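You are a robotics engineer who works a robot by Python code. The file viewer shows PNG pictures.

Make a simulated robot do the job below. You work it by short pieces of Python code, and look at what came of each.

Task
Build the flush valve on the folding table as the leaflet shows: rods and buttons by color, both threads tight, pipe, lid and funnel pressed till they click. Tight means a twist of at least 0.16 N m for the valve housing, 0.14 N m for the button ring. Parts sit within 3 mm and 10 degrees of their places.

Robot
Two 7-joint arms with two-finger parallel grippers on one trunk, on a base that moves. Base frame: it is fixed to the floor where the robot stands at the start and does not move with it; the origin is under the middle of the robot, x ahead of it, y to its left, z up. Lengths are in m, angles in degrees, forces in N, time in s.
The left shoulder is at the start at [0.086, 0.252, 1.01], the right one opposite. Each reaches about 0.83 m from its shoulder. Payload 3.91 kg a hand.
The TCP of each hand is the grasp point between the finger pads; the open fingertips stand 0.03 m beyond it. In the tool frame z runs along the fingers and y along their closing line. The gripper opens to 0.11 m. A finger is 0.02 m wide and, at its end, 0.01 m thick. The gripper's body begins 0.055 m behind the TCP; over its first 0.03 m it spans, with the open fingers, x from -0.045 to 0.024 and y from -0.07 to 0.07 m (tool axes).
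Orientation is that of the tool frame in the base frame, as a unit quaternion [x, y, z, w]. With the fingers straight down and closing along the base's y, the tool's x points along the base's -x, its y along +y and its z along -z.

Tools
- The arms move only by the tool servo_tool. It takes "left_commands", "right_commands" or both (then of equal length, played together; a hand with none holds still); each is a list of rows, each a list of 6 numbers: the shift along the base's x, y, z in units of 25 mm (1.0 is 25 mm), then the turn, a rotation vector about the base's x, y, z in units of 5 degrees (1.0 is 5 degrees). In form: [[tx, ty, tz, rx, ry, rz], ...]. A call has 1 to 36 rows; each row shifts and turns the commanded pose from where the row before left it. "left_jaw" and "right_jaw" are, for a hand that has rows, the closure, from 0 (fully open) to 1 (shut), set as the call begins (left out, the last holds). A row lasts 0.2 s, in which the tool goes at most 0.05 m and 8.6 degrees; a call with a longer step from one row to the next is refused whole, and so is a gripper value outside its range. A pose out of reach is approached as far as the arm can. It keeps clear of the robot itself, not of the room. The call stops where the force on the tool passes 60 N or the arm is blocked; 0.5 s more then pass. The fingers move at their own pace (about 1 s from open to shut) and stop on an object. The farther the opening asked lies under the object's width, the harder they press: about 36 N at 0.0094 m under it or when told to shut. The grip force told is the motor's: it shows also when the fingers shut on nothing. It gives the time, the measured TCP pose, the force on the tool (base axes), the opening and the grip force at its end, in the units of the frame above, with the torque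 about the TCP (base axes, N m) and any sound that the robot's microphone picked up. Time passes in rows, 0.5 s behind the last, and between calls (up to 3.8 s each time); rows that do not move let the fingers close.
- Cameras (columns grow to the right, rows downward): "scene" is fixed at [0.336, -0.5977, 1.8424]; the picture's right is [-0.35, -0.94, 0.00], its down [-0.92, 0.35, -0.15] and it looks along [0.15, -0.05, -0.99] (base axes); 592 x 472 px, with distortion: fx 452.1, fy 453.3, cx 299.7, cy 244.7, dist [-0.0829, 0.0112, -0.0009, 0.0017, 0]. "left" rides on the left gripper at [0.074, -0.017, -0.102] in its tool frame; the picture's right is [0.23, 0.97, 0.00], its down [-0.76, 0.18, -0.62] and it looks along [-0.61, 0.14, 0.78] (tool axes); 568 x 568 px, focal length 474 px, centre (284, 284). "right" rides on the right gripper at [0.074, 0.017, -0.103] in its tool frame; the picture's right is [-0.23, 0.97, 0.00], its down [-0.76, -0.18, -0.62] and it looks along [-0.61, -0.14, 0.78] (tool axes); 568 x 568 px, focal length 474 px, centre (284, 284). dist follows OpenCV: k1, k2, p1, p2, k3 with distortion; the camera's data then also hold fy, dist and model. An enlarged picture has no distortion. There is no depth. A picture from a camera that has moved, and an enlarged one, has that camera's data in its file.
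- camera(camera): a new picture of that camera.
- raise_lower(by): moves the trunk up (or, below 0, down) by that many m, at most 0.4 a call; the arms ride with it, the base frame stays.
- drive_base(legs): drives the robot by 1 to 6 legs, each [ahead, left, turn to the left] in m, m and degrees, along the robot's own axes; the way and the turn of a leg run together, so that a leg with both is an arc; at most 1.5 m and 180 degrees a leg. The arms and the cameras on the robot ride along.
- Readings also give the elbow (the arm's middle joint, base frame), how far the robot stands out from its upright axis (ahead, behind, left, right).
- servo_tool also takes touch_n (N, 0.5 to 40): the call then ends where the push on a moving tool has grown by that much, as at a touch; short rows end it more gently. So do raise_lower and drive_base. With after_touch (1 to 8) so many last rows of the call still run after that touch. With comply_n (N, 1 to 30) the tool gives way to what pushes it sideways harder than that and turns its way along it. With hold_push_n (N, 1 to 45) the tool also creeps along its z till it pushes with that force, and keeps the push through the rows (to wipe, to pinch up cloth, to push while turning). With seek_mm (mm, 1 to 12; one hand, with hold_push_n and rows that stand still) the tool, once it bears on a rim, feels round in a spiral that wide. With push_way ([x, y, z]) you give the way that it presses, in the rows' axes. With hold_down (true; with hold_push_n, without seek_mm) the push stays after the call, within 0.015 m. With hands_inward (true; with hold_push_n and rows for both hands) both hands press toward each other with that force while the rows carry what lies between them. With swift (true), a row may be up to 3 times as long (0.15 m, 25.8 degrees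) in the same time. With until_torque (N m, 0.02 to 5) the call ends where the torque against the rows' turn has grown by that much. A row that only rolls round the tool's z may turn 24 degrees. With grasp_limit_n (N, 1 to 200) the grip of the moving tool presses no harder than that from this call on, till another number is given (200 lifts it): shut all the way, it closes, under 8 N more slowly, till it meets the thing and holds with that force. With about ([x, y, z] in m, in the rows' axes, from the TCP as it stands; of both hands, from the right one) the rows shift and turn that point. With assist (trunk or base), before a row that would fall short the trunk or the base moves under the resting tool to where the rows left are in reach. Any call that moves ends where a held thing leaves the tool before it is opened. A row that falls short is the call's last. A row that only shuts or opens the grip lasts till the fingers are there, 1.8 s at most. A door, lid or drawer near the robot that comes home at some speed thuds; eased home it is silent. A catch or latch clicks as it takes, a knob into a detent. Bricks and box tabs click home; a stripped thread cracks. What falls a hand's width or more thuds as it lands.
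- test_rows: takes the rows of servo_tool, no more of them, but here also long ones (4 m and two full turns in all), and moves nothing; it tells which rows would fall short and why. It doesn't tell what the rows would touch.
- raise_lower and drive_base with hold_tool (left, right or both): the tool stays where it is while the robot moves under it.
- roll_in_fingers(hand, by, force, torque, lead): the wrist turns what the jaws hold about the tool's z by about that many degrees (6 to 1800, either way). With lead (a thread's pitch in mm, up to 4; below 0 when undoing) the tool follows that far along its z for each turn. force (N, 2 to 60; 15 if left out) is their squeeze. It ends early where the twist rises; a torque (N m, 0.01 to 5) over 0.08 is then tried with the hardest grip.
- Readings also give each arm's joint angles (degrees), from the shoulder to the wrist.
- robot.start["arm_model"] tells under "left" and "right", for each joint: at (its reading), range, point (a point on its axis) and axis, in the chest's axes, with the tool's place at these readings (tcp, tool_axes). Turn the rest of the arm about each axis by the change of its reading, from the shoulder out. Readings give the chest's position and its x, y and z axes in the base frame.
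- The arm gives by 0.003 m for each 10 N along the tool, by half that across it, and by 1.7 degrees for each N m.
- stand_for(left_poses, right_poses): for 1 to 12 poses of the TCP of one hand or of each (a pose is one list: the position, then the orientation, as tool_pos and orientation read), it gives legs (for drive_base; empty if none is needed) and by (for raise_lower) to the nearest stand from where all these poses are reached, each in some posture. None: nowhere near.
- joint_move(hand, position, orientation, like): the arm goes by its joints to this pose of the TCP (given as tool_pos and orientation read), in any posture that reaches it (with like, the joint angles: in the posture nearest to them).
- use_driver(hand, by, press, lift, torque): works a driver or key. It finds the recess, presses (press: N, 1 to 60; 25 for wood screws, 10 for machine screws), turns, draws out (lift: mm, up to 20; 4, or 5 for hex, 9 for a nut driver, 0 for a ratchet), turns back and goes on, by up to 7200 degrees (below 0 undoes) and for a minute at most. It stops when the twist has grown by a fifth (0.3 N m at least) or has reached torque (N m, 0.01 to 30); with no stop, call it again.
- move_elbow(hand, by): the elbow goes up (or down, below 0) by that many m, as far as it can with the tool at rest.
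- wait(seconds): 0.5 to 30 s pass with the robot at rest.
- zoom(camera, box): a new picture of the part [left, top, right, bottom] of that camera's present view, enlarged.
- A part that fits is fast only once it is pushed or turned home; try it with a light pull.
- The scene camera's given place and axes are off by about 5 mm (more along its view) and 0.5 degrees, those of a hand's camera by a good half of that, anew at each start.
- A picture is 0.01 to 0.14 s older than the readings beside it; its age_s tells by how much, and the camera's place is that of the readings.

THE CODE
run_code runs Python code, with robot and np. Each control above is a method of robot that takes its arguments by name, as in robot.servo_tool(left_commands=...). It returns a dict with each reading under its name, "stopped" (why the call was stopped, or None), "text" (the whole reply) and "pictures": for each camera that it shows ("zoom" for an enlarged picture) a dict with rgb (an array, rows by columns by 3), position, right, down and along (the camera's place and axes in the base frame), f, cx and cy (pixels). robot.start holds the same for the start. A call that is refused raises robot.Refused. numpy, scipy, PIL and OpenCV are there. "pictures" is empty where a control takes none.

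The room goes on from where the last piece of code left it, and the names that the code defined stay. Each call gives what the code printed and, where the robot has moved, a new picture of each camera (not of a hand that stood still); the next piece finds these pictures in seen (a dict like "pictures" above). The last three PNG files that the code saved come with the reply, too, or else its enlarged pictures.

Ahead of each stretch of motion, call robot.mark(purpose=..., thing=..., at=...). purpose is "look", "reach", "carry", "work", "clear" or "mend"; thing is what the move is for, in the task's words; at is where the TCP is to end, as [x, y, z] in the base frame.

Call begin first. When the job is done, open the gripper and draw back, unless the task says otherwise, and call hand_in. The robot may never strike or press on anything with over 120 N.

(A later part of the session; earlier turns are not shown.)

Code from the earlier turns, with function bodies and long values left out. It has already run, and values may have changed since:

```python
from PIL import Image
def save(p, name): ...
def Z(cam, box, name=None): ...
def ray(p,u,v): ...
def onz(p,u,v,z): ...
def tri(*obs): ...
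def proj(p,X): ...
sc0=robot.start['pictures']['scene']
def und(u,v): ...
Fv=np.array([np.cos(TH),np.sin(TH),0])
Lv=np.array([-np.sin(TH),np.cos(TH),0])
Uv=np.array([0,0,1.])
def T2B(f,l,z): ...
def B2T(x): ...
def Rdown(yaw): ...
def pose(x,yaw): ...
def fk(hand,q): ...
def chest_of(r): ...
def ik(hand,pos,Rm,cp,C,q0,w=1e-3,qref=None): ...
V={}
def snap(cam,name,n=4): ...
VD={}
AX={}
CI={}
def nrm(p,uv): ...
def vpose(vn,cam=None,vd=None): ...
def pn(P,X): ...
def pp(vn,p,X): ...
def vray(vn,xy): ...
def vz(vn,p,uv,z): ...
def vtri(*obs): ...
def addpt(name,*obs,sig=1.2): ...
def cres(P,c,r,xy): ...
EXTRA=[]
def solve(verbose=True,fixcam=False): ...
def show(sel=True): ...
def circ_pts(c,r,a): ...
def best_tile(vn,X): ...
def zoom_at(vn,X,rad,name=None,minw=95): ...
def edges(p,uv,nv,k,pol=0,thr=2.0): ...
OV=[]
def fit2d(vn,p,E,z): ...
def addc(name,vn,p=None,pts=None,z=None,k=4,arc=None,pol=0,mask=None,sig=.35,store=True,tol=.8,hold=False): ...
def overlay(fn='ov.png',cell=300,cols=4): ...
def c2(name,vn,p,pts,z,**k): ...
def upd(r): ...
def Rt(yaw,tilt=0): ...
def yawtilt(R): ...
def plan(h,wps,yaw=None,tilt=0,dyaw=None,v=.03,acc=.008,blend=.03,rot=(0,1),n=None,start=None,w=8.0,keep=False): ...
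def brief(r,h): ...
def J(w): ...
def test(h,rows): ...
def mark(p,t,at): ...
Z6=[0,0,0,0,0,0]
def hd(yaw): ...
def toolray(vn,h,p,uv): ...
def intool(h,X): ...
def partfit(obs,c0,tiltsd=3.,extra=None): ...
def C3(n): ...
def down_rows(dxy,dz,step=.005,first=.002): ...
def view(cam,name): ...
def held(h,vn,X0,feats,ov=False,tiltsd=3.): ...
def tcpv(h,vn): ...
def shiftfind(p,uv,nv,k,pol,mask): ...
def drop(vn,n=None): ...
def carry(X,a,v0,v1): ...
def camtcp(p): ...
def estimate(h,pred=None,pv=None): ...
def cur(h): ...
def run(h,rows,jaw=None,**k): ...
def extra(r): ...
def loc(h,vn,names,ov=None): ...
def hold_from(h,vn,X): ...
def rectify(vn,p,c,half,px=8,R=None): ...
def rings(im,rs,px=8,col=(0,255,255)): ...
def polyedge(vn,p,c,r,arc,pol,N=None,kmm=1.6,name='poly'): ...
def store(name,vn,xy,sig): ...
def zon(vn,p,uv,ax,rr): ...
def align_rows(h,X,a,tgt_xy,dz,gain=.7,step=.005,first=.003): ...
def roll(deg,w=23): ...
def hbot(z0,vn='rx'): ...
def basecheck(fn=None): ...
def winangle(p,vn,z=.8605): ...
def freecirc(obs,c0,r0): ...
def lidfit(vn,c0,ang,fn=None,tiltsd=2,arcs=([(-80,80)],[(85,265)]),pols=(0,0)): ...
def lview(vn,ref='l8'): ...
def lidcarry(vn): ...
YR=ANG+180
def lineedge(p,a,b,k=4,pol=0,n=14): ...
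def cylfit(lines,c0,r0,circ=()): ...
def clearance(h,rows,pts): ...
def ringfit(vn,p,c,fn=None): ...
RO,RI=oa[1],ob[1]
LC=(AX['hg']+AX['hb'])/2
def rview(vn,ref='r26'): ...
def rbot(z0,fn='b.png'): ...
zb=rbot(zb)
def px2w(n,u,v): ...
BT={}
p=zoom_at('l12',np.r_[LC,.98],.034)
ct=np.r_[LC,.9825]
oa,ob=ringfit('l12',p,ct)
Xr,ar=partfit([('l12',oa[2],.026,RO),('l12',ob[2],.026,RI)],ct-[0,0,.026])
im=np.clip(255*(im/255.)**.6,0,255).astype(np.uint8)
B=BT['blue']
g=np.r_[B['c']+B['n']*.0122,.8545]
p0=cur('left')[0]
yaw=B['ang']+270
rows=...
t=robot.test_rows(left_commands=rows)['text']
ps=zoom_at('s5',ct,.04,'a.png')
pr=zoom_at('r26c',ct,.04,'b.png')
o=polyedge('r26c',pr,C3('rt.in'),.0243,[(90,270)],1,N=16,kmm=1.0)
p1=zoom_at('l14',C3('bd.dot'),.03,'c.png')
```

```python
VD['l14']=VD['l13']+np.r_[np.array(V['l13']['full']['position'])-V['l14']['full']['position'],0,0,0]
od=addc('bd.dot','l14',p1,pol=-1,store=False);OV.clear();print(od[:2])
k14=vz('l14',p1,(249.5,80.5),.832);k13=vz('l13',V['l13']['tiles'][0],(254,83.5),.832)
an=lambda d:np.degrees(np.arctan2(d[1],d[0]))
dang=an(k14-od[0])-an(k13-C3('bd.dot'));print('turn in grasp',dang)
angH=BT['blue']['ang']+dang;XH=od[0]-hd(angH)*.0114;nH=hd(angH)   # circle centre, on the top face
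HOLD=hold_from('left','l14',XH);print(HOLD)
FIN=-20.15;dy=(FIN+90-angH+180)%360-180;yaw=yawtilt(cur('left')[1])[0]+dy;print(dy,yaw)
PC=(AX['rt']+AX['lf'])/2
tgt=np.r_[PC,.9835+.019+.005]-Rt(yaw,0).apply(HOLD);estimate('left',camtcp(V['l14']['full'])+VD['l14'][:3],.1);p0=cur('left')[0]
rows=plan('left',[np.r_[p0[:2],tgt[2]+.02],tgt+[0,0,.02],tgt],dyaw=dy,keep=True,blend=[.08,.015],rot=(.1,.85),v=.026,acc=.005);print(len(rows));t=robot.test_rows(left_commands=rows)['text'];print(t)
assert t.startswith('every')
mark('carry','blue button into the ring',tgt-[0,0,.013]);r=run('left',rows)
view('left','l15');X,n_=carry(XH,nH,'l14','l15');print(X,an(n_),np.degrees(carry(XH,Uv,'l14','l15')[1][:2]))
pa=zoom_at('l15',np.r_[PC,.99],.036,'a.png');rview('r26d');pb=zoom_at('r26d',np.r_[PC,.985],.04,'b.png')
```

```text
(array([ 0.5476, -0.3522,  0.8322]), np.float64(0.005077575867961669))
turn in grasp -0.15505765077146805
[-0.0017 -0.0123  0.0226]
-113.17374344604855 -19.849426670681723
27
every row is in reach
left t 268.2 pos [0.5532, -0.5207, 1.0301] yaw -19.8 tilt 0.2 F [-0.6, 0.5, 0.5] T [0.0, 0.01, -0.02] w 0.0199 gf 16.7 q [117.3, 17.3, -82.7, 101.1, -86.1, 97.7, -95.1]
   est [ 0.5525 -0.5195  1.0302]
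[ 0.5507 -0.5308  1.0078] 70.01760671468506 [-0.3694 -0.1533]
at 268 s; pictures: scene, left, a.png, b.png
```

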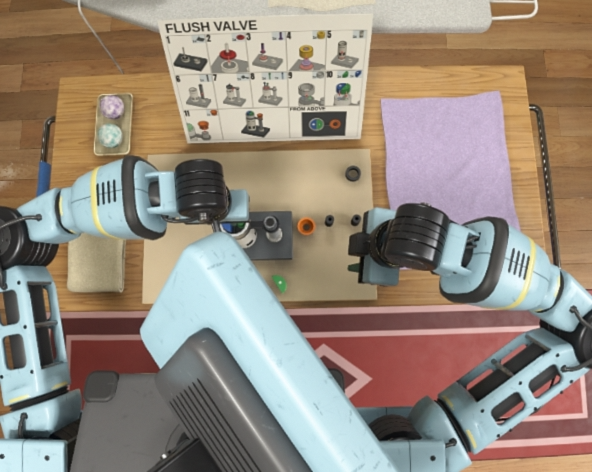

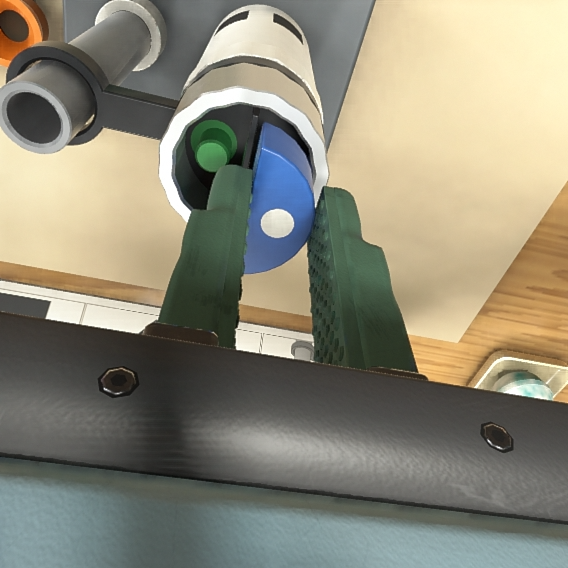

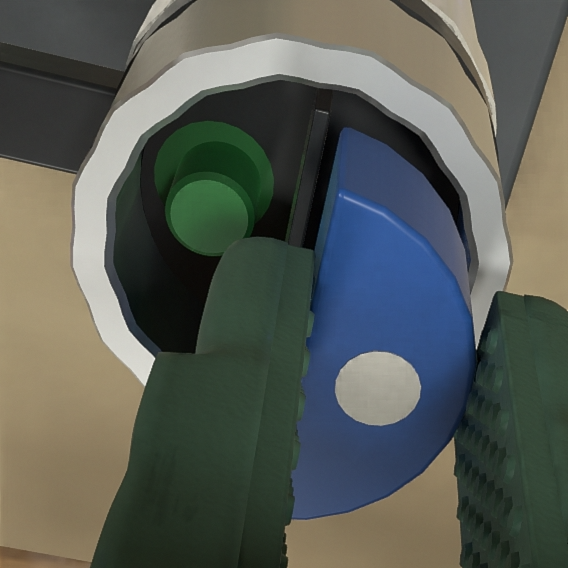

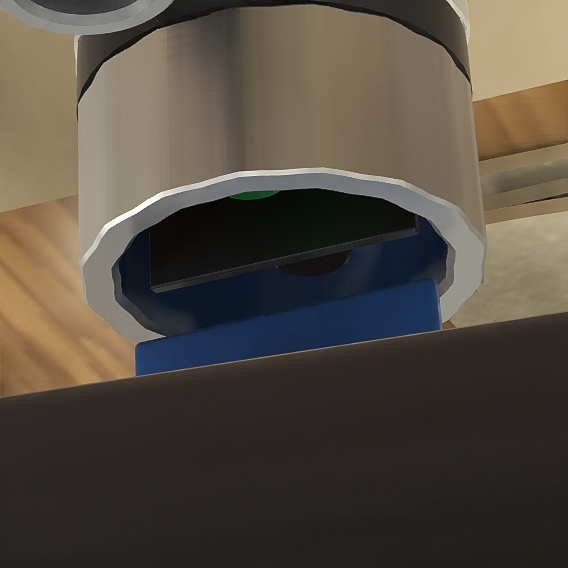

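```python
o=polyedge('l15',pa,C3('rt.out'),CI['rt.out'][1],[(-85,130)],-1,N=16,kmm=1.6);store('rt.out','l15',o[2],.5/1100)
o=polyedge('l15',pa,C3('rt.in'),CI['rt.in'][1],[(60,130)],1,N=16,kmm=1.6)
addc('pp.top','l15',zoom_at('l15',C3('pp.top'),.02),arc=[(120,250)],pol=1,sig=.6)
addc('gd.dot','r26d',zoom_at('r26d',C3('gd.dot'),.012),pol=(-1,0,-1));addc('pp.top','r26d',zoom_at('r26d',C3('pp.top'),.02),arc=[(120,260)],mm=1)
Xc=(XH-vpose('l14')[0])@vpose('l14')[1]
solve(['rt','lf']);print(VD['l15']);XH=vpose('l14')[0]+vpose('l14')[1]@Xc
X,n_=carry(XH,nH,'l14','l15');print(X,an(n_),(AX['rt']-X[:2])*1e3)
od=addc('D.d','l15',pa,cr=(X+n_*.0114,.00505),pol=-1,store=False);print('dot',(od[0]-X-n_*.0114)*1e3)
t_=np.array([-n_[1],n_[0],0])
for s in(1,-1):
    K=X+n_*.0019+s*t_*.0224-[0,0,.019];print(pp('l15',pa,K),pp('r26d',pb,K))
print('near bottom corner',vtri(('l15',pa,(343,126)),('r26d',pb,(436,277))),X+n_*.0019+t_*.0224-[0,0,.019])
overlay(cols=6,cell=200)
```

```text
poly l15 N 16 c [ 0.5493 -0.531 ] D 56.32 amp 0.28 vertex at -6.0 142 144
poly l15 N 16 c [ 0.5493 -0.5311] D 48.13 amp 0.24 vertex at -5.9 47 47
rms 0.26 n 3713 it 2
scene [-4.96  6.5   1.85] [ 0.096 -0.327  0.925] +- [0.72 0.74 1.21] [0.042 0.04  0.044]
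left [0.26 0.99 2.02] [-0.006  0.149 -0.091] +- [0.28 0.63 0.76] [0.043 0.04  0.041]
right [-0.08 -0.72 -1.8 ] [ 0.216 -0.077 -0.256] +- [0.23 0.64 0.7 ] [0.031 0.037 0.038]
  high yel.out l1 0.81
  A lf [ 0.5491 -0.5313] [0.2  0.21] {'top': (0.9562, 57.85)}
  A rt [ 0.5491 -0.5313] [0.24 0.21] {'in': (0.9834, 48.4), 'out': (0.9835, 56.41)}
[-0.0003 -0.0002 -0.0001 -0.      0.0001 -0.0001]
[ 0.5504 -0.5311  1.0076] 70.01353377304666 [-1.2912 -0.1803]
dot [ 0.0913 -0.0275  0.    ]
[343.1408 127.0491] [436.9367 285.3787]
[276.1714 437.547 ] [138.1001 351.5454]
near bottom corner (array([ 0.5301, -0.5217,  0.9874]), array([0.15, 0.15])) [ 0.53   -0.5217  0.9886]
at 268 s; pictures: ov.png
```

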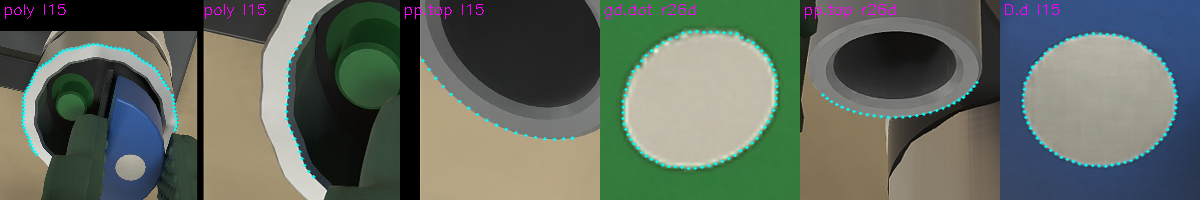

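```python
estimate('left',camtcp(V['l15']['full'])+VD['l15'][:3],.1)
rows=[[-.00135/.025,-.0002/.025,-.02,0,0,0]]+[[0,0,-.08,0,0,0]]*8
r=run('left',rows,touch_n=4)
view('left','l16');pa=zoom_at('l16',np.r_[PC,.987],.036,'a.png')
o=polyedge('l16',pa,C3('rt.out'),CI['rt.out'][1],[(-60,100)],-1,N=16,kmm=1.8);store('rt.out','l16',o[2],.5/1100);OV.clear();solve(False)
X,n_=carry(vpose('l14')[0]+vpose('l14')[1]@Xc,nH,'l14','l16');print(X,an(n_),(AX['rt']-X[:2])*1e3)
```

```text
left t 270.6 pos [0.5509, -0.5186, 1.0165] yaw -19.8 tilt 0.2 F [0.6, -0.4, 0.7] T [0.01, 0.03, 0.02] w 0.0199 gf 16.5 q [116.2, 17.5, -83.5, 101.8, -87.4, 96.8, -94.9]
   >> stopped in row 9 (left hand): the force on the tool changed by as much as was asked; the commanded pose now lies on the row's line, as far along as the tool got
   est [ 0.5509 -0.5182  1.0167]
poly l16 N 16 c [ 0.5481 -0.5305] D 56.10 amp 0.28 vertex at -6.1 98 107
rms 0.26 n 3743 it 2
scene [-4.93  6.54  1.84] [ 0.096 -0.328  0.919] +- [0.71 0.74 1.2 ] [0.042 0.04  0.044]
left [0.17 1.06 2.03] [ 0.001  0.154 -0.097] +- [0.27 0.62 0.75] [0.043 0.04  0.041]
right [-0.08 -0.75 -1.8 ] [ 0.216 -0.072 -0.26 ] +- [0.23 0.64 0.7 ] [0.031 0.037 0.038]
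  high yel.out l1 0.81
[ 0.5491 -0.5306  0.9946] 69.9796982515548 [-0.0464 -0.6619]
at 271 s; pictures: scene, left, a.png
```

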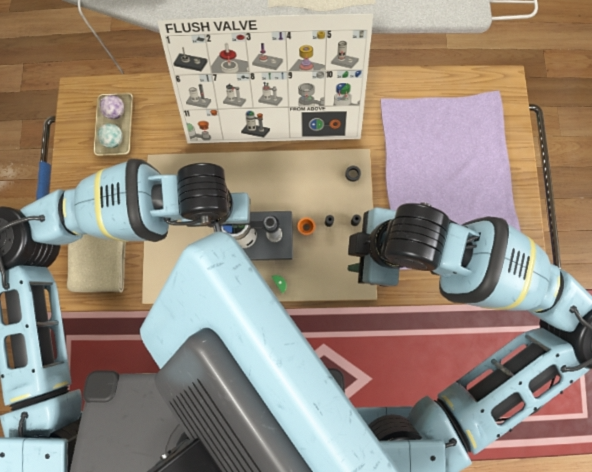

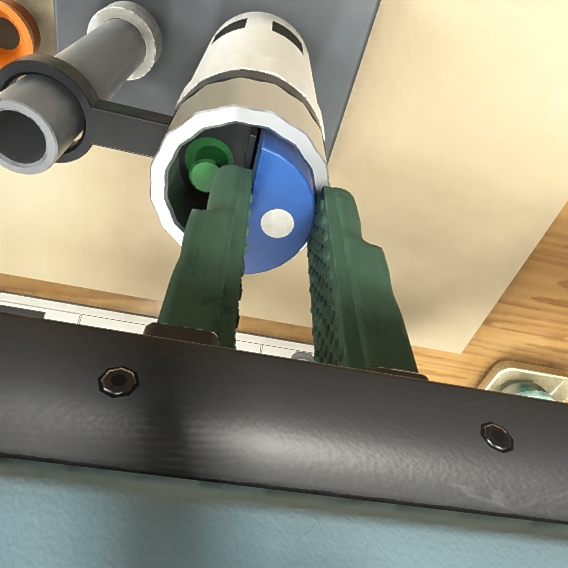

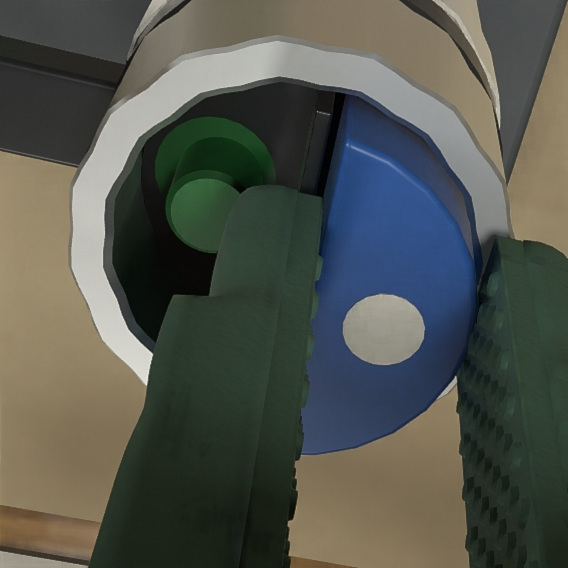

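```python
g=T2B(.67,-.095,1.11);p0=cur('left')[0]
rows=[Z6]+plan('left',[np.r_[p0[:2],1.08],g],yaw=-116,tilt=17,blend=[.03],rot=(.15,1));t=robot.test_rows(left_commands=rows)['text'];print(t)
assert t.startswith('every')
mark('clear','blue button',g);r=run('left',rows,jaw=J(.06))
B=BT['green'];g=np.r_[B['c']+B['n']*.0122,.8572];yaw=B['ang']+90
estimate('right',camtcp(V['r26d']['full'])+VD['r26d'][:3],.1)
rows=plan('right',[np.r_[g[:2],.93],g],yaw=yaw,tilt=0,blend=[.04],rot=(0,.75));t=robot.test_rows(right_commands=rows)['text'];print(t)
assert t.startswith('every')
mark('reach','green button',g);r=run('right',rows,jaw=J(.042))
view('right','r27');p1=zoom_at('r27',C3('gd.dot'),.03,'a.png');addc('gd.dot','r27',zoom_at('r27',C3('gd.dot'),.01),pol=(-1,0,-1));OV.clear();solve(['gd']);print(VD['r27'],hold_from('right','r27',np.r_[B['c']+B['n']*.0122,.8322]))
```

```text
left hand would fall short: row 16, 17, 18, 19 (row 16: joint 7 at its end (1 is at the shoulder); short by 0.014 m and 6.0 degrees; another posture of the arm reaches the last pose; with assist the robot looks for a place from which the rows are in reach)
Traceback (most recent call last):
  File "code98", line 3, in <module>
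    assert t.startswith('every')
           ~~~~~~~~~~~~^^^^^^^^^
AssertionError
at 271 s; pictures: scene
```

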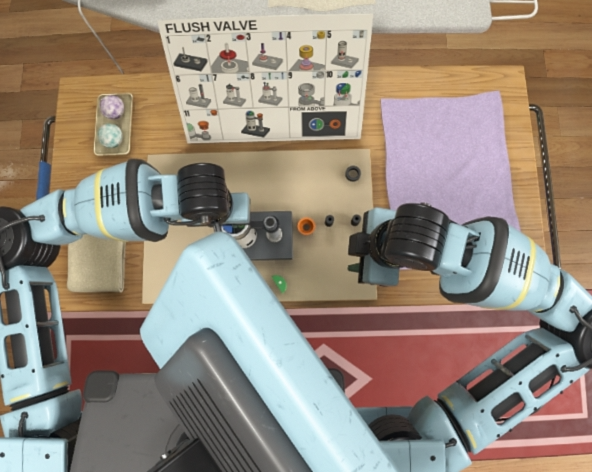

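```python
p0=cur('left')[0]
for f,l,yw in((.61,-.12,-97),(.60,-.13,-93),(.58,-.135,-88)):
    g=T2B(f,l,1.10);rows=[Z6]+plan('left',[np.r_[p0[:2],1.075],g],yaw=yw,tilt=17,blend=[.03],rot=(.15,1));t=robot.test_rows(left_commands=rows)['text'];print(f,l,yw,t)
    if t.startswith('every'): break
assert t.startswith('every')
mark('clear','blue button',g);r=run('left',rows,jaw=J(.06))
B=BT['green'];g=np.r_[B['c']+B['n']*.0122,.8572];yaw=B['ang']+90
estimate('right',camtcp(V['r26d']['full'])+VD['r26d'][:3],.1)
rows=plan('right',[np.r_[g[:2],.93],g],yaw=yaw,tilt=0,blend=[.04],rot=(0,.75));t=robot.test_rows(right_commands=rows)['text'];print(t)
assert t.startswith('every')
mark('reach','green button',g);r=run('right',rows,jaw=J(.042))
view('right','r27');p1=zoom_at('r27',C3('gd.dot'),.03,'a.png');addc('gd.dot','r27',zoom_at('r27',C3('gd.dot'),.01),pol=(-1,0,-1));OV.clear();solve(['gd']);print(VD['r27'],hold_from('right','r27',np.r_[B['c']+B['n']*.0122,.8322]))
```

```text
0.61 -0.12 -97 left hand would fall short: row 17 (row 17: joint 6, 7 at its end (1 is at the shoulder); short by 0.004 m and 2.0 degrees; another posture of the arm reaches the last pose; with assist the robot looks for a place from which the rows are in reach)
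0.6 -0.13 -93 every row is in reach
left t 274.7 pos [0.5212, -0.3238, 1.0996] yaw -93.3 tilt 16.8 F [0.8, 0.2, -0.6] T [-0.01, 0.01, 0.01] w 0.06 gf 0.1 q [107.3, 57.2, -54.0, 135.3, -73.1, 96.7, -172.7]
   est [ 0.5219 -0.3231  1.1   ]
every row is in reach
right t 278.0 pos [0.4208, -0.5702, 0.8578] yaw 12.1 tilt -0.1 F [0.1, 0.3, -0.4] T [0.03, 0.02, -0.02] w 0.0424 gf 0.0 q [101.9, 27.2, -98.8, 124.3, 72.5, -84.4, 66.5]
   est [ 0.421  -0.5712  0.8577]
rms 0.261 n 3773 it 2
scene [-4.92  6.56  2.03] [ 0.097 -0.329  0.916] +- [0.71 0.74 1.19] [0.042 0.04  0.044]
left [0.16 0.99 2.15] [ 0.001  0.158 -0.099] +- [0.27 0.62 0.75] [0.043 0.04  0.041]
right [-0.07 -0.86 -1.73] [ 0.216 -0.072 -0.264] +- [0.22 0.63 0.7 ] [0.031 0.037 0.038]
  high yel.out l1 0.81
  A gd [ 0.4206 -0.5703] [0.19 0.2 ] {'dot': (0.8322, 5.73)}
[-0.0007  0.0004  0.0001  0.0001  0.0001  0.0001] [ 0.0002 -0.0004  0.0262]
at 278 s; pictures: scene, right, left, a.png
```

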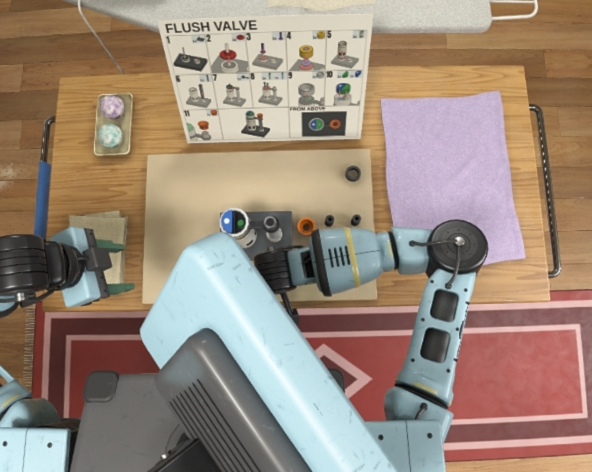

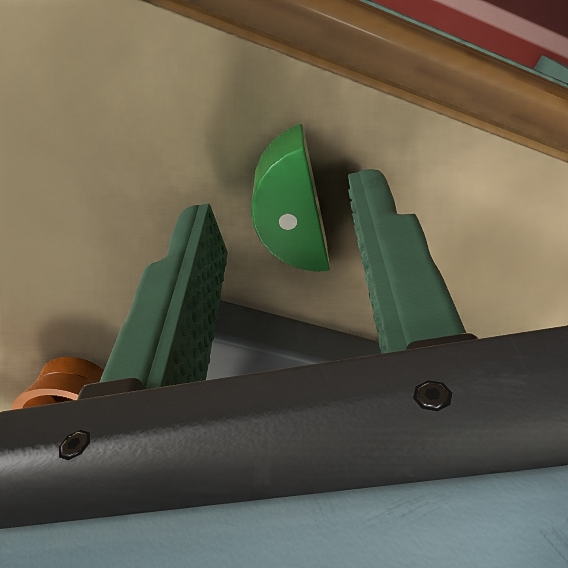

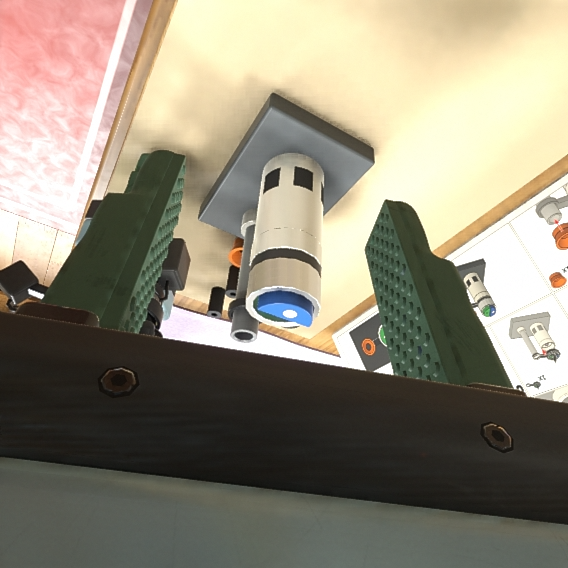

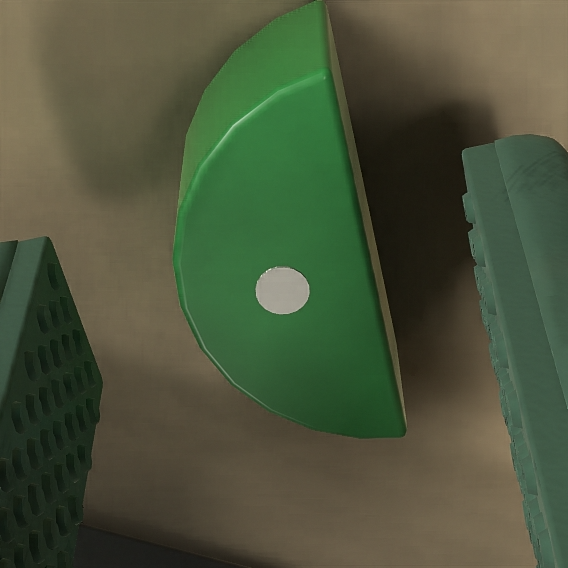

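```python
estimate('right',camtcp(V['r27']['full'])+VD['r27'][:3],.1);sh=cur('right')[1].apply([0,-.0003,0])
r=run('right',[[sh[0]/.025,sh[1]/.025,-.0012/.025,0,0,0],Z6,Z6],jaw=1,grasp_limit_n=15)
view('right','r28');p1b=zoom_at('r28',C3('gd.dot'),.03,'a.png');od=addc('gd.dot','r28',zoom_at('r28',C3('gd.dot'),.01),pol=(-1,0,-1),store=False);print(od[:2])
view('left','l17');view('scene','s6');V['s6']['full']=sc0;AX['bp']=AX['rt']+hd(FIN+90)[:2]*.0118;CI['bp.dot']=np.array([.9948,.00505])
addc('bp.dot','l17',zoom_at('l17',C3('bp.dot'),.035,'b.png'),pol=-1);addc('bp.dot','s6',zoom_at('s6',C3('bp.dot'),.035),pol=-1)
addc('pp.top','l17',zoom_at('l17',C3('pp.top'),.02),arc=[(110,250)],pol=1)
AX['hm']=AX['seat'].copy();CI['hm.bot']=np.array([.839,.029]);addc('hm.bot','l17',zoom_at('l17',C3('hm.bot'),.04),arc=[(-75,75)],pol=-1)
EXTRA.append(({('A','hm'),('A','seat'),('I','hm.bot')},lambda P:np.r_[(AX['hm']-AX['seat'])/.0001,(CI['hm.bot']-[.839,.029])/[.0005,.00005]]))
overlay(cols=5,cell=200);solve(['bp','rt']);print(VD['l17'],(AX['bp']-AX['rt'])@hd(FIN+90)[:2],(AX['bp']-AX['rt'])@hd(FIN)[:2])
```

```text
right t 279.1 pos [0.4203, -0.5724, 0.8557] yaw 12.1 tilt 0.0 F [-0.1, -0.7, -1.5] T [0.0, -0.04, 0.01] w 0.0226 gf 0.1 q [101.7, 27.4, -98.9, 124.3, 72.2, -84.2, 66.3]
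   >> left_mean force: [-0.12, 0.04, -0.35]
   >> right_mean force: [-0.11, 0.21, -0.01]
   est [ 0.4209 -0.5716  0.8568]
(array([ 0.4209, -0.5709,  0.8322]), np.float64(0.002834742985674302))
rms 0.263 n 3887 it 3
scene [-4.87  6.41  0.76] [ 0.1   -0.334  0.922] +- [0.69 0.7  0.95] [0.039 0.038 0.043]
left [0.14 1.76 1.25] [-0.018  0.145 -0.099] +- [0.27 0.45 0.55] [0.042 0.039 0.039]
right [-0.03 -0.01 -2.63] [ 0.208 -0.074 -0.259] +- [0.22 0.42 0.48] [0.031 0.036 0.038]
  high yel.out l1 0.81
  A rt [ 0.5491 -0.5313] [0.23 0.2 ] {'in': (0.9845, 48.4), 'out': (0.9845, 56.41)}
  A bp [ 0.5535 -0.5201] [0.19 0.2 ] {'dot': (0.9954, 10.15)}
[-0.0008 -0.0009  0.0003 -0.0007  0.0005 -0.0005] 0.01204589869623464 0.00025633582898114925
at 279 s; pictures: scene, right, a.png, b.png, ov.png
```

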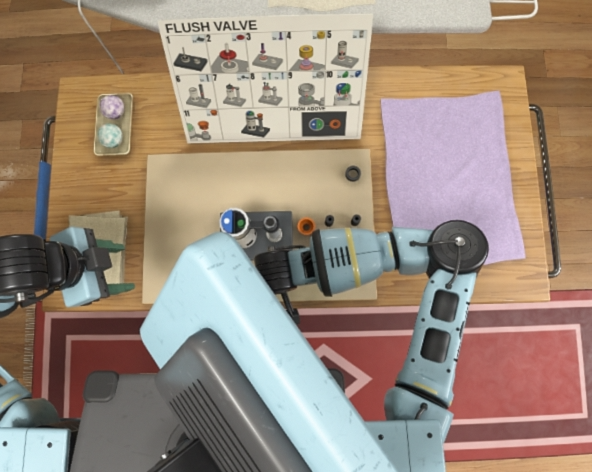

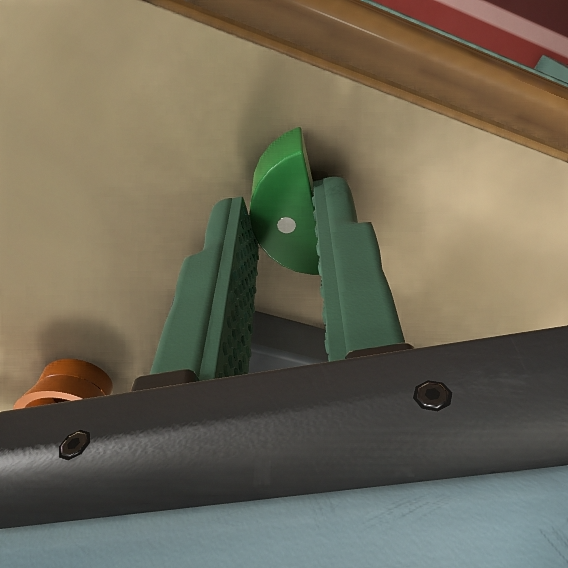

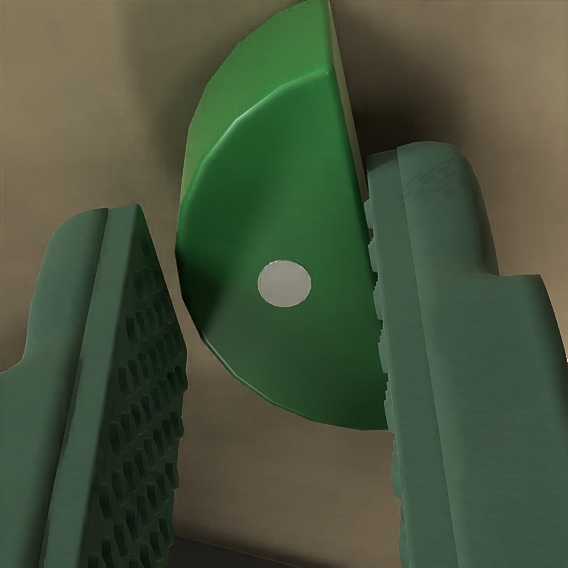

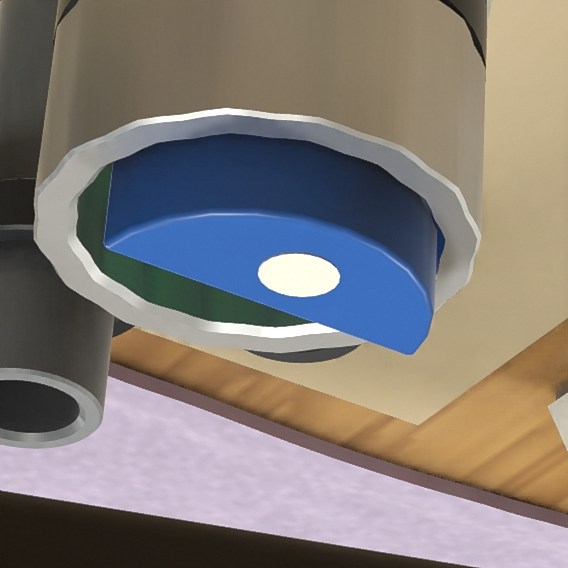

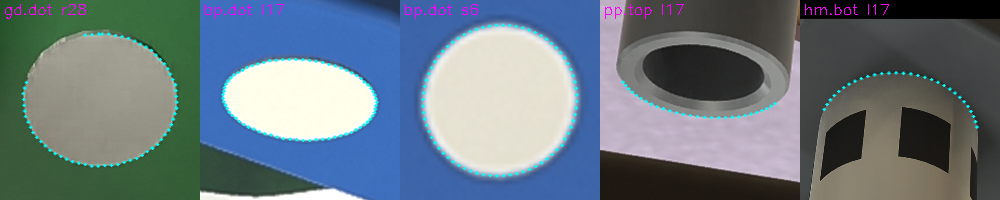

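```python
EXTRA[-1]=({('A','hm'),('A','seat'),('I','hm.bot'),('I','seat.out')},lambda P:np.r_[(AX['hm']-AX['seat'])/.0001,(CI['hm.bot']-[CI['seat.out'][0]-.0128,.029])/[.001,.00005]])
solve(['bp','rt','gd']);print(VD['l17'])
r=run('right',[Z6],jaw=1,grasp_limit_n=15)
view('right','r28');p1b=zoom_at('r28',C3('gd.dot')-[0,0,.004],.033,'a.png');od=addc('gd.dot','r28',zoom_at('r28',C3('gd.dot'),.01),pol=(-1,0,-1),store=False);print(od[:2]);OV.clear()
```

```text
rms 0.261 n 3887 it 1
scene [-4.9   6.63  2.22] [ 0.099 -0.332  0.919] +- [0.69 0.71 1.17] [0.039 0.038 0.043]
left [0.14 0.88 2.28] [-0.003  0.148 -0.101] +- [0.27 0.61 0.73] [0.042 0.039 0.039]
right [-0.05 -0.97 -1.6 ] [ 0.214 -0.073 -0.26 ] +- [0.22 0.62 0.69] [0.031 0.036 0.038]
  high yel.out l1 0.81
  A gd [ 0.4206 -0.5702] [0.19 0.2 ] {'dot': (0.832, 5.73)}
  A rt [ 0.549  -0.5313] [0.23 0.2 ] {'in': (0.983, 48.42), 'out': (0.983, 56.43)}
  A bp [ 0.5534 -0.52  ] [0.19 0.2 ] {'dot': (0.9939, 10.15)}
[-0.0008 -0.0006  0.0004 -0.0006  0.0006 -0.0004]
right t 279.6 pos [0.4203, -0.5725, 0.8557] yaw 12.1 tilt 0.0 F [0.0, 0.6, -0.7] T [-0.01, -0.01, 0.01] w 0.0199 gf 12.3 q [101.7, 27.4, -98.9, 124.3, 72.3, -84.2, 66.3]
   >> left_mean force: [0.37, -0.08, -0.09]
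   >> right_mean force: [0.09, -0.02, 0.27]
   est [ 0.4209 -0.5718  0.8565]
(array([ 0.4209, -0.571 ,  0.832 ]), np.float64(0.002834325547298249))
at 280 s; pictures: scene, a.png
```

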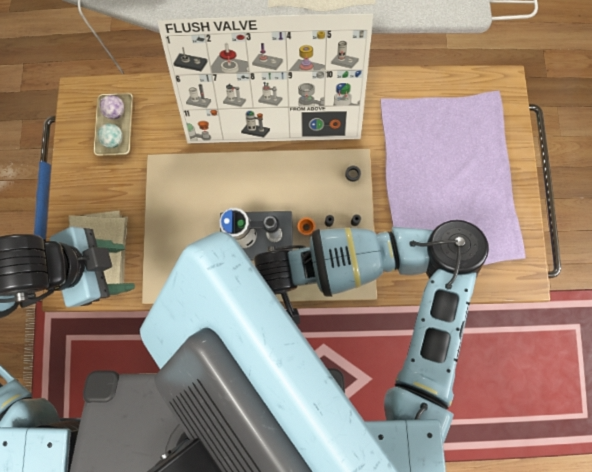

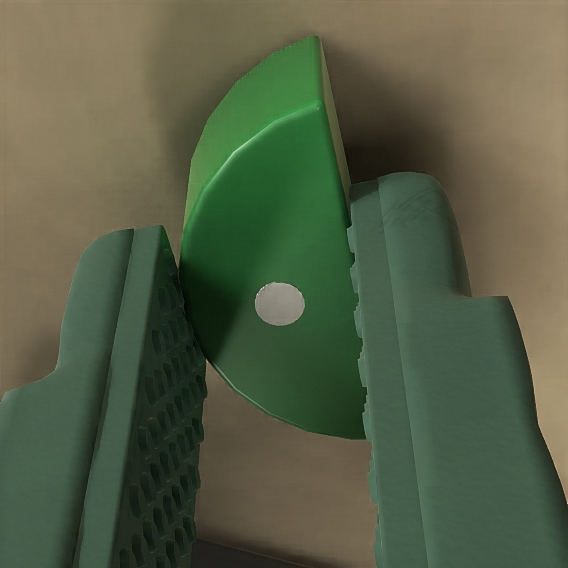

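```python
VD['r28']=VD['r27']+np.r_[np.array(V['r27']['full']['position'])-V['r28']['full']['position']+sh+[0,0,-.0012],0,0,0]
od=addc('gd.dot','r28',V['r28']['tiles'][-1],pol=(-1,0,-1),store=False);OV.clear();print(od[:2],C3('gd.dot'))
A_=vz('r27',p1,(329,70),.8315);B_=vz('r27',p1,(405,436),.8315);print('flat edge',an(B_-A_)-90,BT['green']['ang'])
dang=an(vz('r28',p1b,(319,106),.832)-od[0])-an(vz('r27',p1,(325,76.5),.832)-C3('gd.dot'));print(dang)
angH=BT['green']['ang']+dang*.5;nH=hd(angH);XH=od[0]-nH*.0112;Xc=(XH-vpose('r28')[0])@vpose('r28')[1]
HOLD=hold_from('right','r28',XH);print(HOLD)
dy=(FIN-90-angH+180)%360-180;yaw=yawtilt(cur('right')[1])[0]+dy;print(dy,yaw)
tgt=np.r_[AX['rt'],CI['rt.out'][0]+.020+.004]-Rt(yaw,0).apply(HOLD);estimate('right',camtcp(V['r28']['full'])+VD['r28'][:3],.1);p0=cur('right')[0]
rows=plan('right',[np.r_[p0[:2],tgt[2]+.024],tgt+[0,0,.024],tgt],dyaw=dy,keep=True,blend=[.06,.012],rot=(.1,.85),v=.024,acc=.005);print(len(rows));t=robot.test_rows(right_commands=rows)['text'];print(t)
assert t.startswith('every')
mark('carry','green button into the ring',tgt-[0,0,.008]);r=run('right',rows)
def gcarry(vn):
    X,n_=carry(vpose('r28')[0]+vpose('r28')[1]@Xc,nH,'r28',vn);print(X,an(n_),np.degrees(carry(XH,Uv,'r28',vn)[1][:2]),(AX['rt']-X[:2])*1e3);return X,n_
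view('right','r29');X,n_=gcarry('r29')
pa=zoom_at('r29',np.r_[PC,.992],.036,'a.png');lview('l17b','l17');pb=zoom_at('l17b',np.r_[PC,.995],.04,'b.png')
```

```text
(array([ 0.4212, -0.5706,  0.832 ]), np.float64(0.0028558163587084255)) [ 0.4206 -0.5702  0.832 ]
flat edge -78.24654415788329 -77.80822692245549
0.020215748409327716
[-0.0004  0.0116  0.0253]
-32.351880951749195 -20.29175549251542
21
every row is in reach
right t 284.3 pos [0.5442, -0.5436, 1.0306] yaw -20.3 tilt -0.0 F [-0.8, -0.5, 0.0] T [0.01, 0.02, 0.02] w 0.0199 gf 12.3 q [119.2, 13.8, -84.5, 98.1, 95.3, -96.0, 84.6]
   est [ 0.5446 -0.5427  1.0317]
[ 0.5492 -0.5322  1.0068] -110.09196143061867 [0.047  0.3843] [-0.1102  0.9666]
at 284 s; pictures: scene, right, a.png, b.png
```

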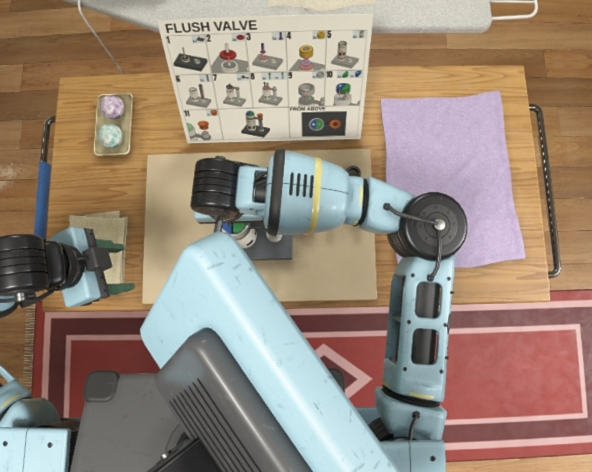

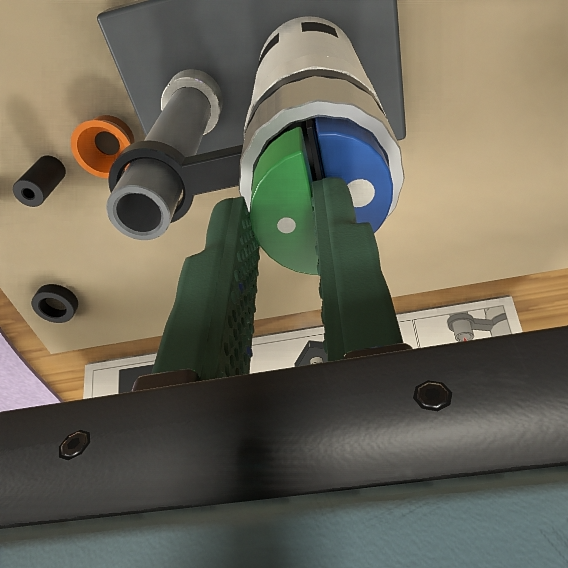

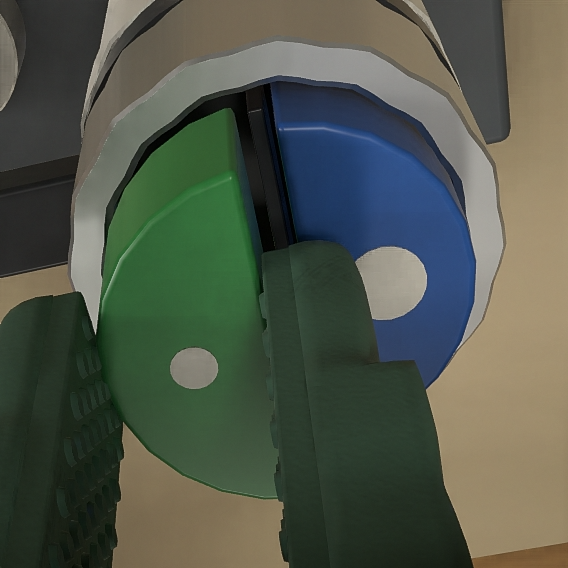

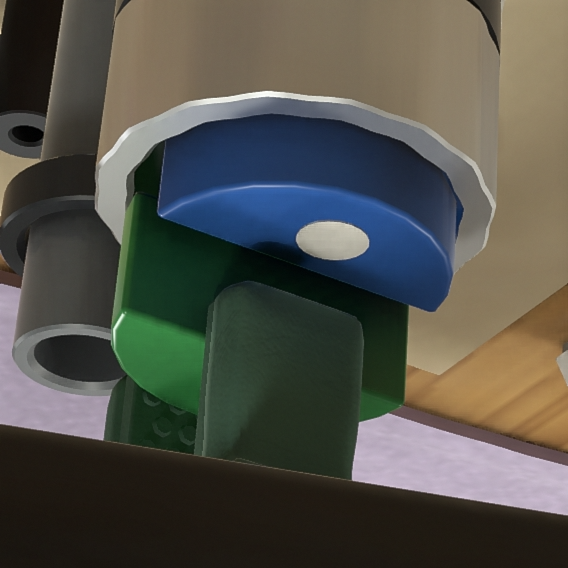

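```python
o=polyedge('r29',pa,C3('rt.out'),CI['rt.out'][1],[(-110,85)],-1,N=16,kmm=1.4);store('rt.out','r29',o[2],.5/1100)
addc('pp.top','r29',zoom_at('r29',C3('pp.top'),.02),arc=[(110,250)],pol=(1,0,-1),sig=.6);addc('fun.out','r29',zoom_at('r29',C3('fun.out'),.026),pol=(-1,0,1),arc=[(100,200)])
addc('bp.dot','r29',pa,pol=-1,mask=lambda E:E[:,0]>378);addc('bp.dot','l17b',pb,pol=-1);addc('hm.bot','l17b',zoom_at('l17b',C3('hm.bot'),.04),arc=[(-75,75)],pol=-1)
solve(['rt','bp','pp']);print(VD['r29']);X,n_=gcarry('r29')
od=addc('D.d','r29',pa,cr=(X+n_*.0112,.00286),pol=(-1,0,-1),store=False);print('dot',(od[0]-X-n_*.0112)*1e3)
t_=np.array([-n_[1],n_[0],0]);print('corner',vtri(('r29',pa,(237,174)),('l17b',pb,(124,311))),X+n_*.0019-t_*.0222)
print('fingertip',vtri(('r29',pa,(325,241)),('l17b',pb,(250,281))))
overlay(cols=7,cell=180)
```

```text
poly r29 N 16 c [ 0.5502 -0.5316] D 56.60 amp 0.28 vertex at -6.0 81 130
rms 0.264 n 4043 it 2
scene [-4.83  6.54  2.72] [ 0.092 -0.336  0.918] +- [0.67 0.69 1.15] [0.038 0.037 0.043]
left [0.14 0.7  2.61] [ 0.009  0.139 -0.1  ] +- [0.27 0.6  0.72] [0.041 0.039 0.038]
right [-0.06 -1.29 -1.28] [ 0.215 -0.078 -0.268] +- [0.22 0.6  0.68] [0.03  0.036 0.037]
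  high yel.out l1 0.81
  A pp [ 0.5247 -0.5969] [0.16 0.17] {'top': (0.9763, 23.6)}
  A rt [ 0.5491 -0.5313] [0.22 0.18] {'in': (0.9826, 48.4), 'out': (0.9826, 56.41)}
  A bp [ 0.5535 -0.5201] [0.17 0.18] {'dot': (0.9936, 10.14)}
[-0.0007  0.0003 -0.0004 -0.0009  0.001   0.0001]
[ 0.5483 -0.532   1.0059] -110.08639891378289 [0.104  0.4345] [0.7843 0.7291]
dot [ 0.004  -0.0034  0.    ]
corner (array([ 0.5265, -0.5255,  1.0061]), array([0.12, 0.12])) [ 0.5268 -0.5262  1.0059]
fingertip (array([ 0.5422, -0.5227,  0.9998]), array([0.73, 0.73]))
at 284 s; pictures: ov.png
```

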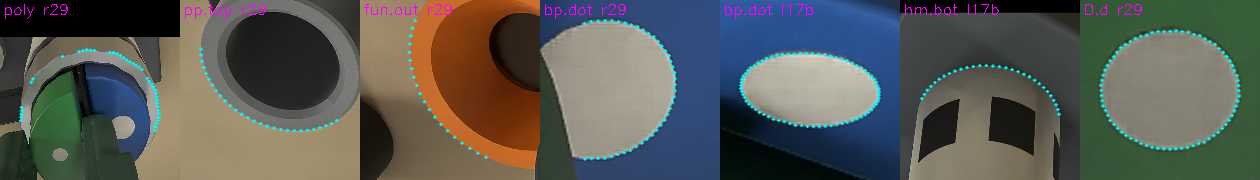

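```python
estimate('right',camtcp(V['r29']['full'])+VD['r29'][:3],.1)
rows=[[.0008/.025,.0006/.025,-.0004/.025,0,0,0]]+[[0,0,-.00145/.025,0,0,0]]*4
r=run('right',rows,touch_n=4)
view('right','r30');pa=zoom_at('r30',np.r_[PC,.99],.036,'a.png')
o=polyedge('r30',pa,C3('rt.out'),CI['rt.out'][1],[(-110,70)],-1,N=16,kmm=1.6);store('rt.out','r30',o[2],.5/1100)
addc('pp.top','r30',zoom_at('r30',C3('pp.top'),.02),arc=[(110,250)],pol=(1,0,-1),sig=.6);addc('bp.dot','r30',pa,pol=-1,mask=lambda E:E[:,0]>385);OV.clear();solve(False)
X,n_=gcarry('r30');lview('l17c','l17');pb=zoom_at('l17c',np.r_[PC,.995],.04,'b.png')
```

```text
right t 285.6 pos [0.545, -0.5403, 1.0259] yaw -20.3 tilt -0.1 F [-0.2, 0.1, 1.1] T [0.03, 0.0, 0.0] w 0.0199 gf 12.2 q [118.7, 13.7, -84.8, 98.0, 94.8, -95.6, 84.5]
   est [ 0.545  -0.5418  1.0257]
poly r30 N 16 c [ 0.5491 -0.5314] D 57.03 amp 0.29 vertex at -5.9 94 120
rms 0.266 n 4121 it 1
scene [-4.87  6.49  2.69] [ 0.089 -0.335  0.916] +- [0.67 0.68 1.15] [0.038 0.037 0.042]
left [0.14 0.7  2.58] [ 0.01   0.14  -0.102] +- [0.26 0.6  0.71] [0.041 0.039 0.038]
right [-0.05 -1.31 -1.25] [ 0.213 -0.078 -0.27 ] +- [0.22 0.6  0.67] [0.03  0.036 0.037]
  high yel.out l1 0.81
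[ 0.5493 -0.5314  1.0005] -110.02100643600191 [0.1839 0.3406] [-0.2242  0.1762]
at 286 s; pictures: scene, right, a.png, b.png
```

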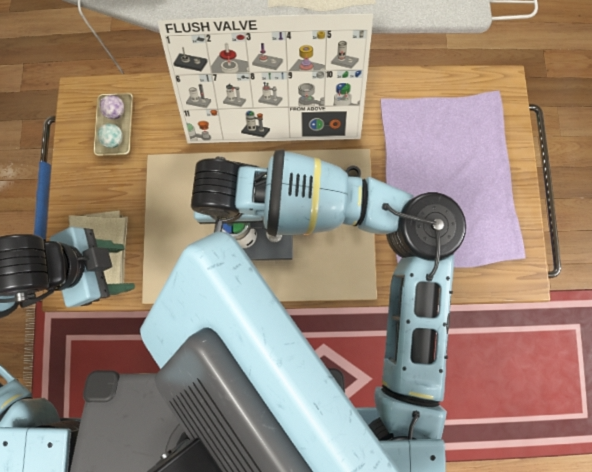

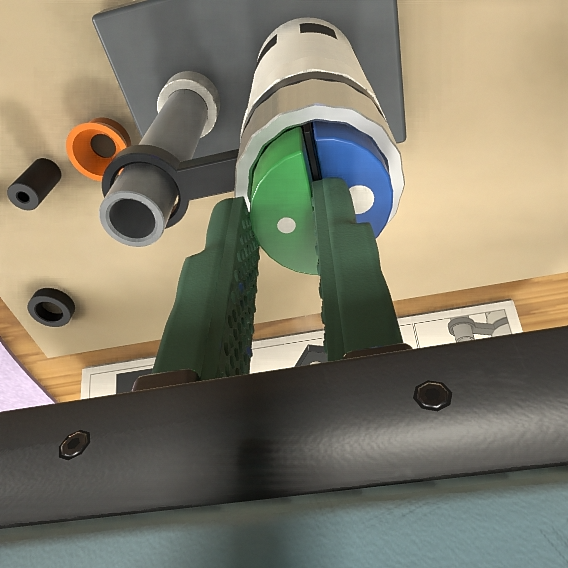

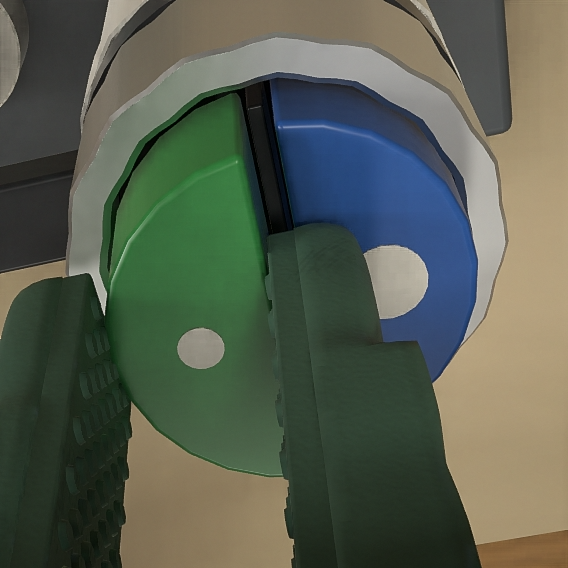

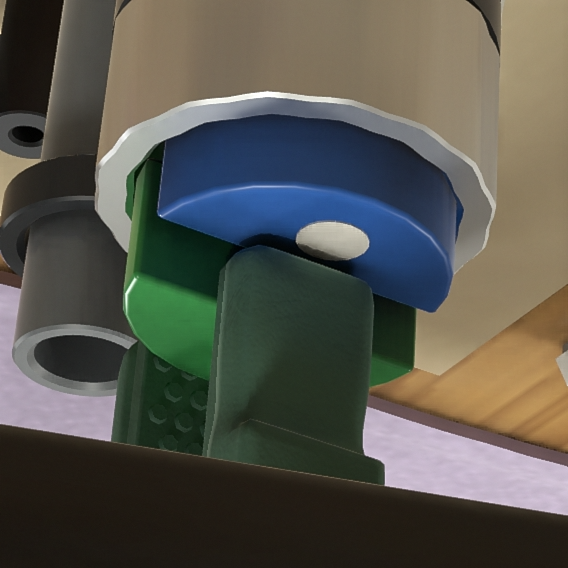

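```python
estimate('right',camtcp(V['r30']['full'])+VD['r30'][:3],.1)
mark('clear','green button',cur('right')[0]+[0,0,.01])
r=run('right',[Z6,Z6,Z6,[0,0,.15,0,0,0],[0,0,.25,0,0,0]],jaw=J(.029))
view('right','r31');pa=zoom_at('r31',np.r_[PC,.99],.036,'a.png');lview('l17d','l17');pb=zoom_at('l17d',np.r_[PC,.995],.04,'b.png')
cg=np.r_[AX['rt']+hd(FIN-90)[:2]*.0112,CI['bp.dot'][0]]
oa=addc('G.d','r31',pa,cr=(cg,.00286),pol=(-1,0,-1),store=False);ob=addc('G.d','l17d',pb,cr=(cg,.00286),pol=(-1,0,-1),store=False);OV.clear()
freecirc([('r31',oa[2]),('l17d',ob[2])],cg,.00286);print(cg)
```

```text
right t 287.2 pos [0.5438, -0.5408, 1.0347] yaw -20.3 tilt -0.1 F [0.6, 0.0, -0.4] T [0.03, -0.05, -0.03] w 0.0289 gf 0.1 q [119.5, 13.6, -84.0, 97.9, 95.7, -96.5, 84.7]
   est [ 0.5442 -0.5416  1.0361]
circle [ 0.5447 -0.5417  0.9922] D 5.77 rms px 1.96
[ 0.5452 -0.5418  0.9936]
at 287 s; pictures: scene, right, a.png, b.png
```

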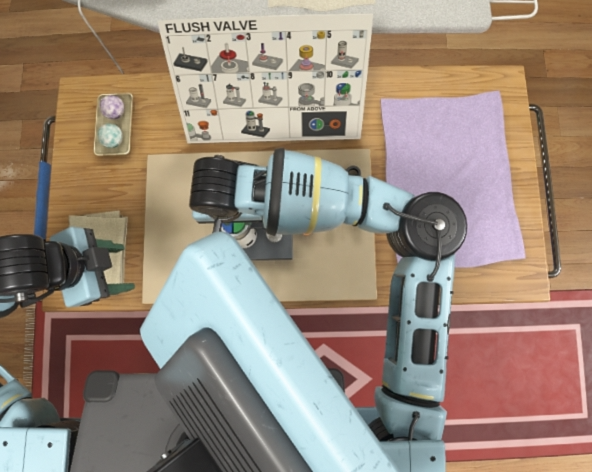

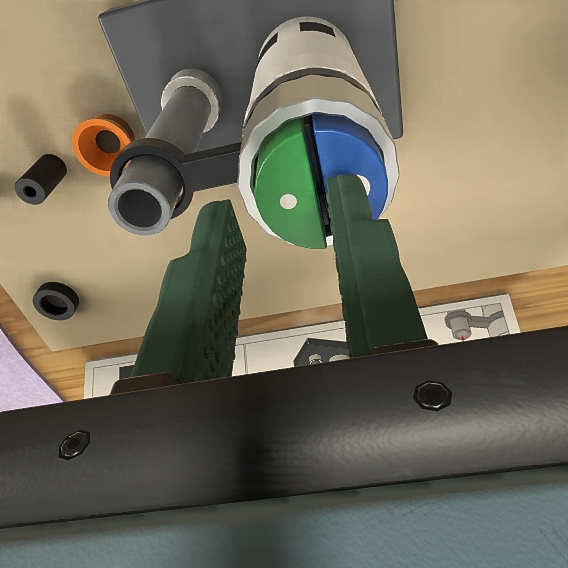

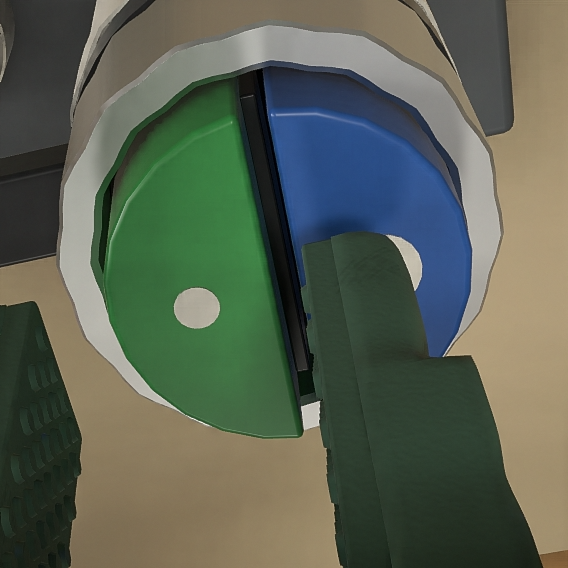

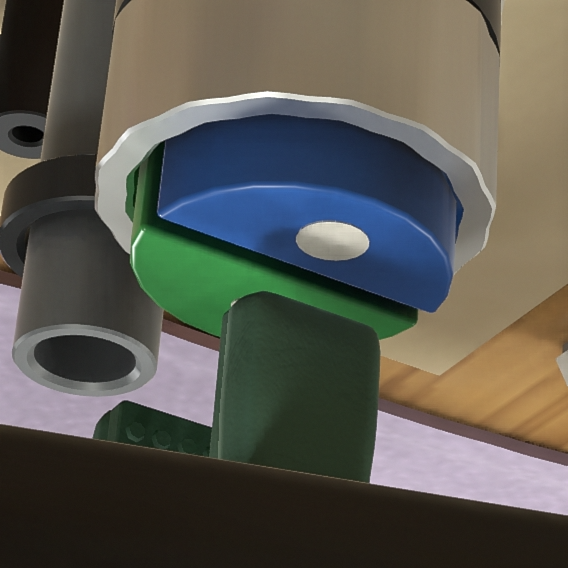

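```python
g=np.r_[AX['fun'],CI['fun.out'][0]+.018];p0=cur('right')[0];print(g)
rows=plan('right',[np.r_[p0[:2]*.15+g[:2]*.85,1.05],np.r_[g[:2],.98],g],yaw=YR,tilt=0,blend=[.03,.03],rot=(0,.62));print(len(rows));t=robot.test_rows(right_commands=rows)['text'];print(t);print(clearance('right',rows,C3('pp.top')))
# the gripper's body reaches 0.045 toward the pipe, from 0.055 above the TCP
print('gap body-pipe',np.linalg.norm(AX['fun']-AX['pp'])-.045-.0175)
```

```text
[ 0.5173 -0.6711  0.8512]
23
every row is in reach
[(0.057, 1.006), (0.052, 1.007), (0.043, 1.008), (0.031, 1.01), (0.016, 1.012), (0.008, 1.014), (0.021, 1.016), (0.037, 1.016), (0.052, 1.01), (0.061, 0.997), (0.066, 0.981), (0.07, 0.965), (0.073, 0.949), (0.074, 0.932), (0.075, 0.916), (0.075, 0.899), (0.075, 0.883), (0.075, 0.866), (0.075, 0.85), (0.075, 0.837), (0.075, 0.828), (0.075, 0.823), (0.075, 0.821)]
gap body-pipe 0.012084832383715383
at 287 s; pictures: scene
```

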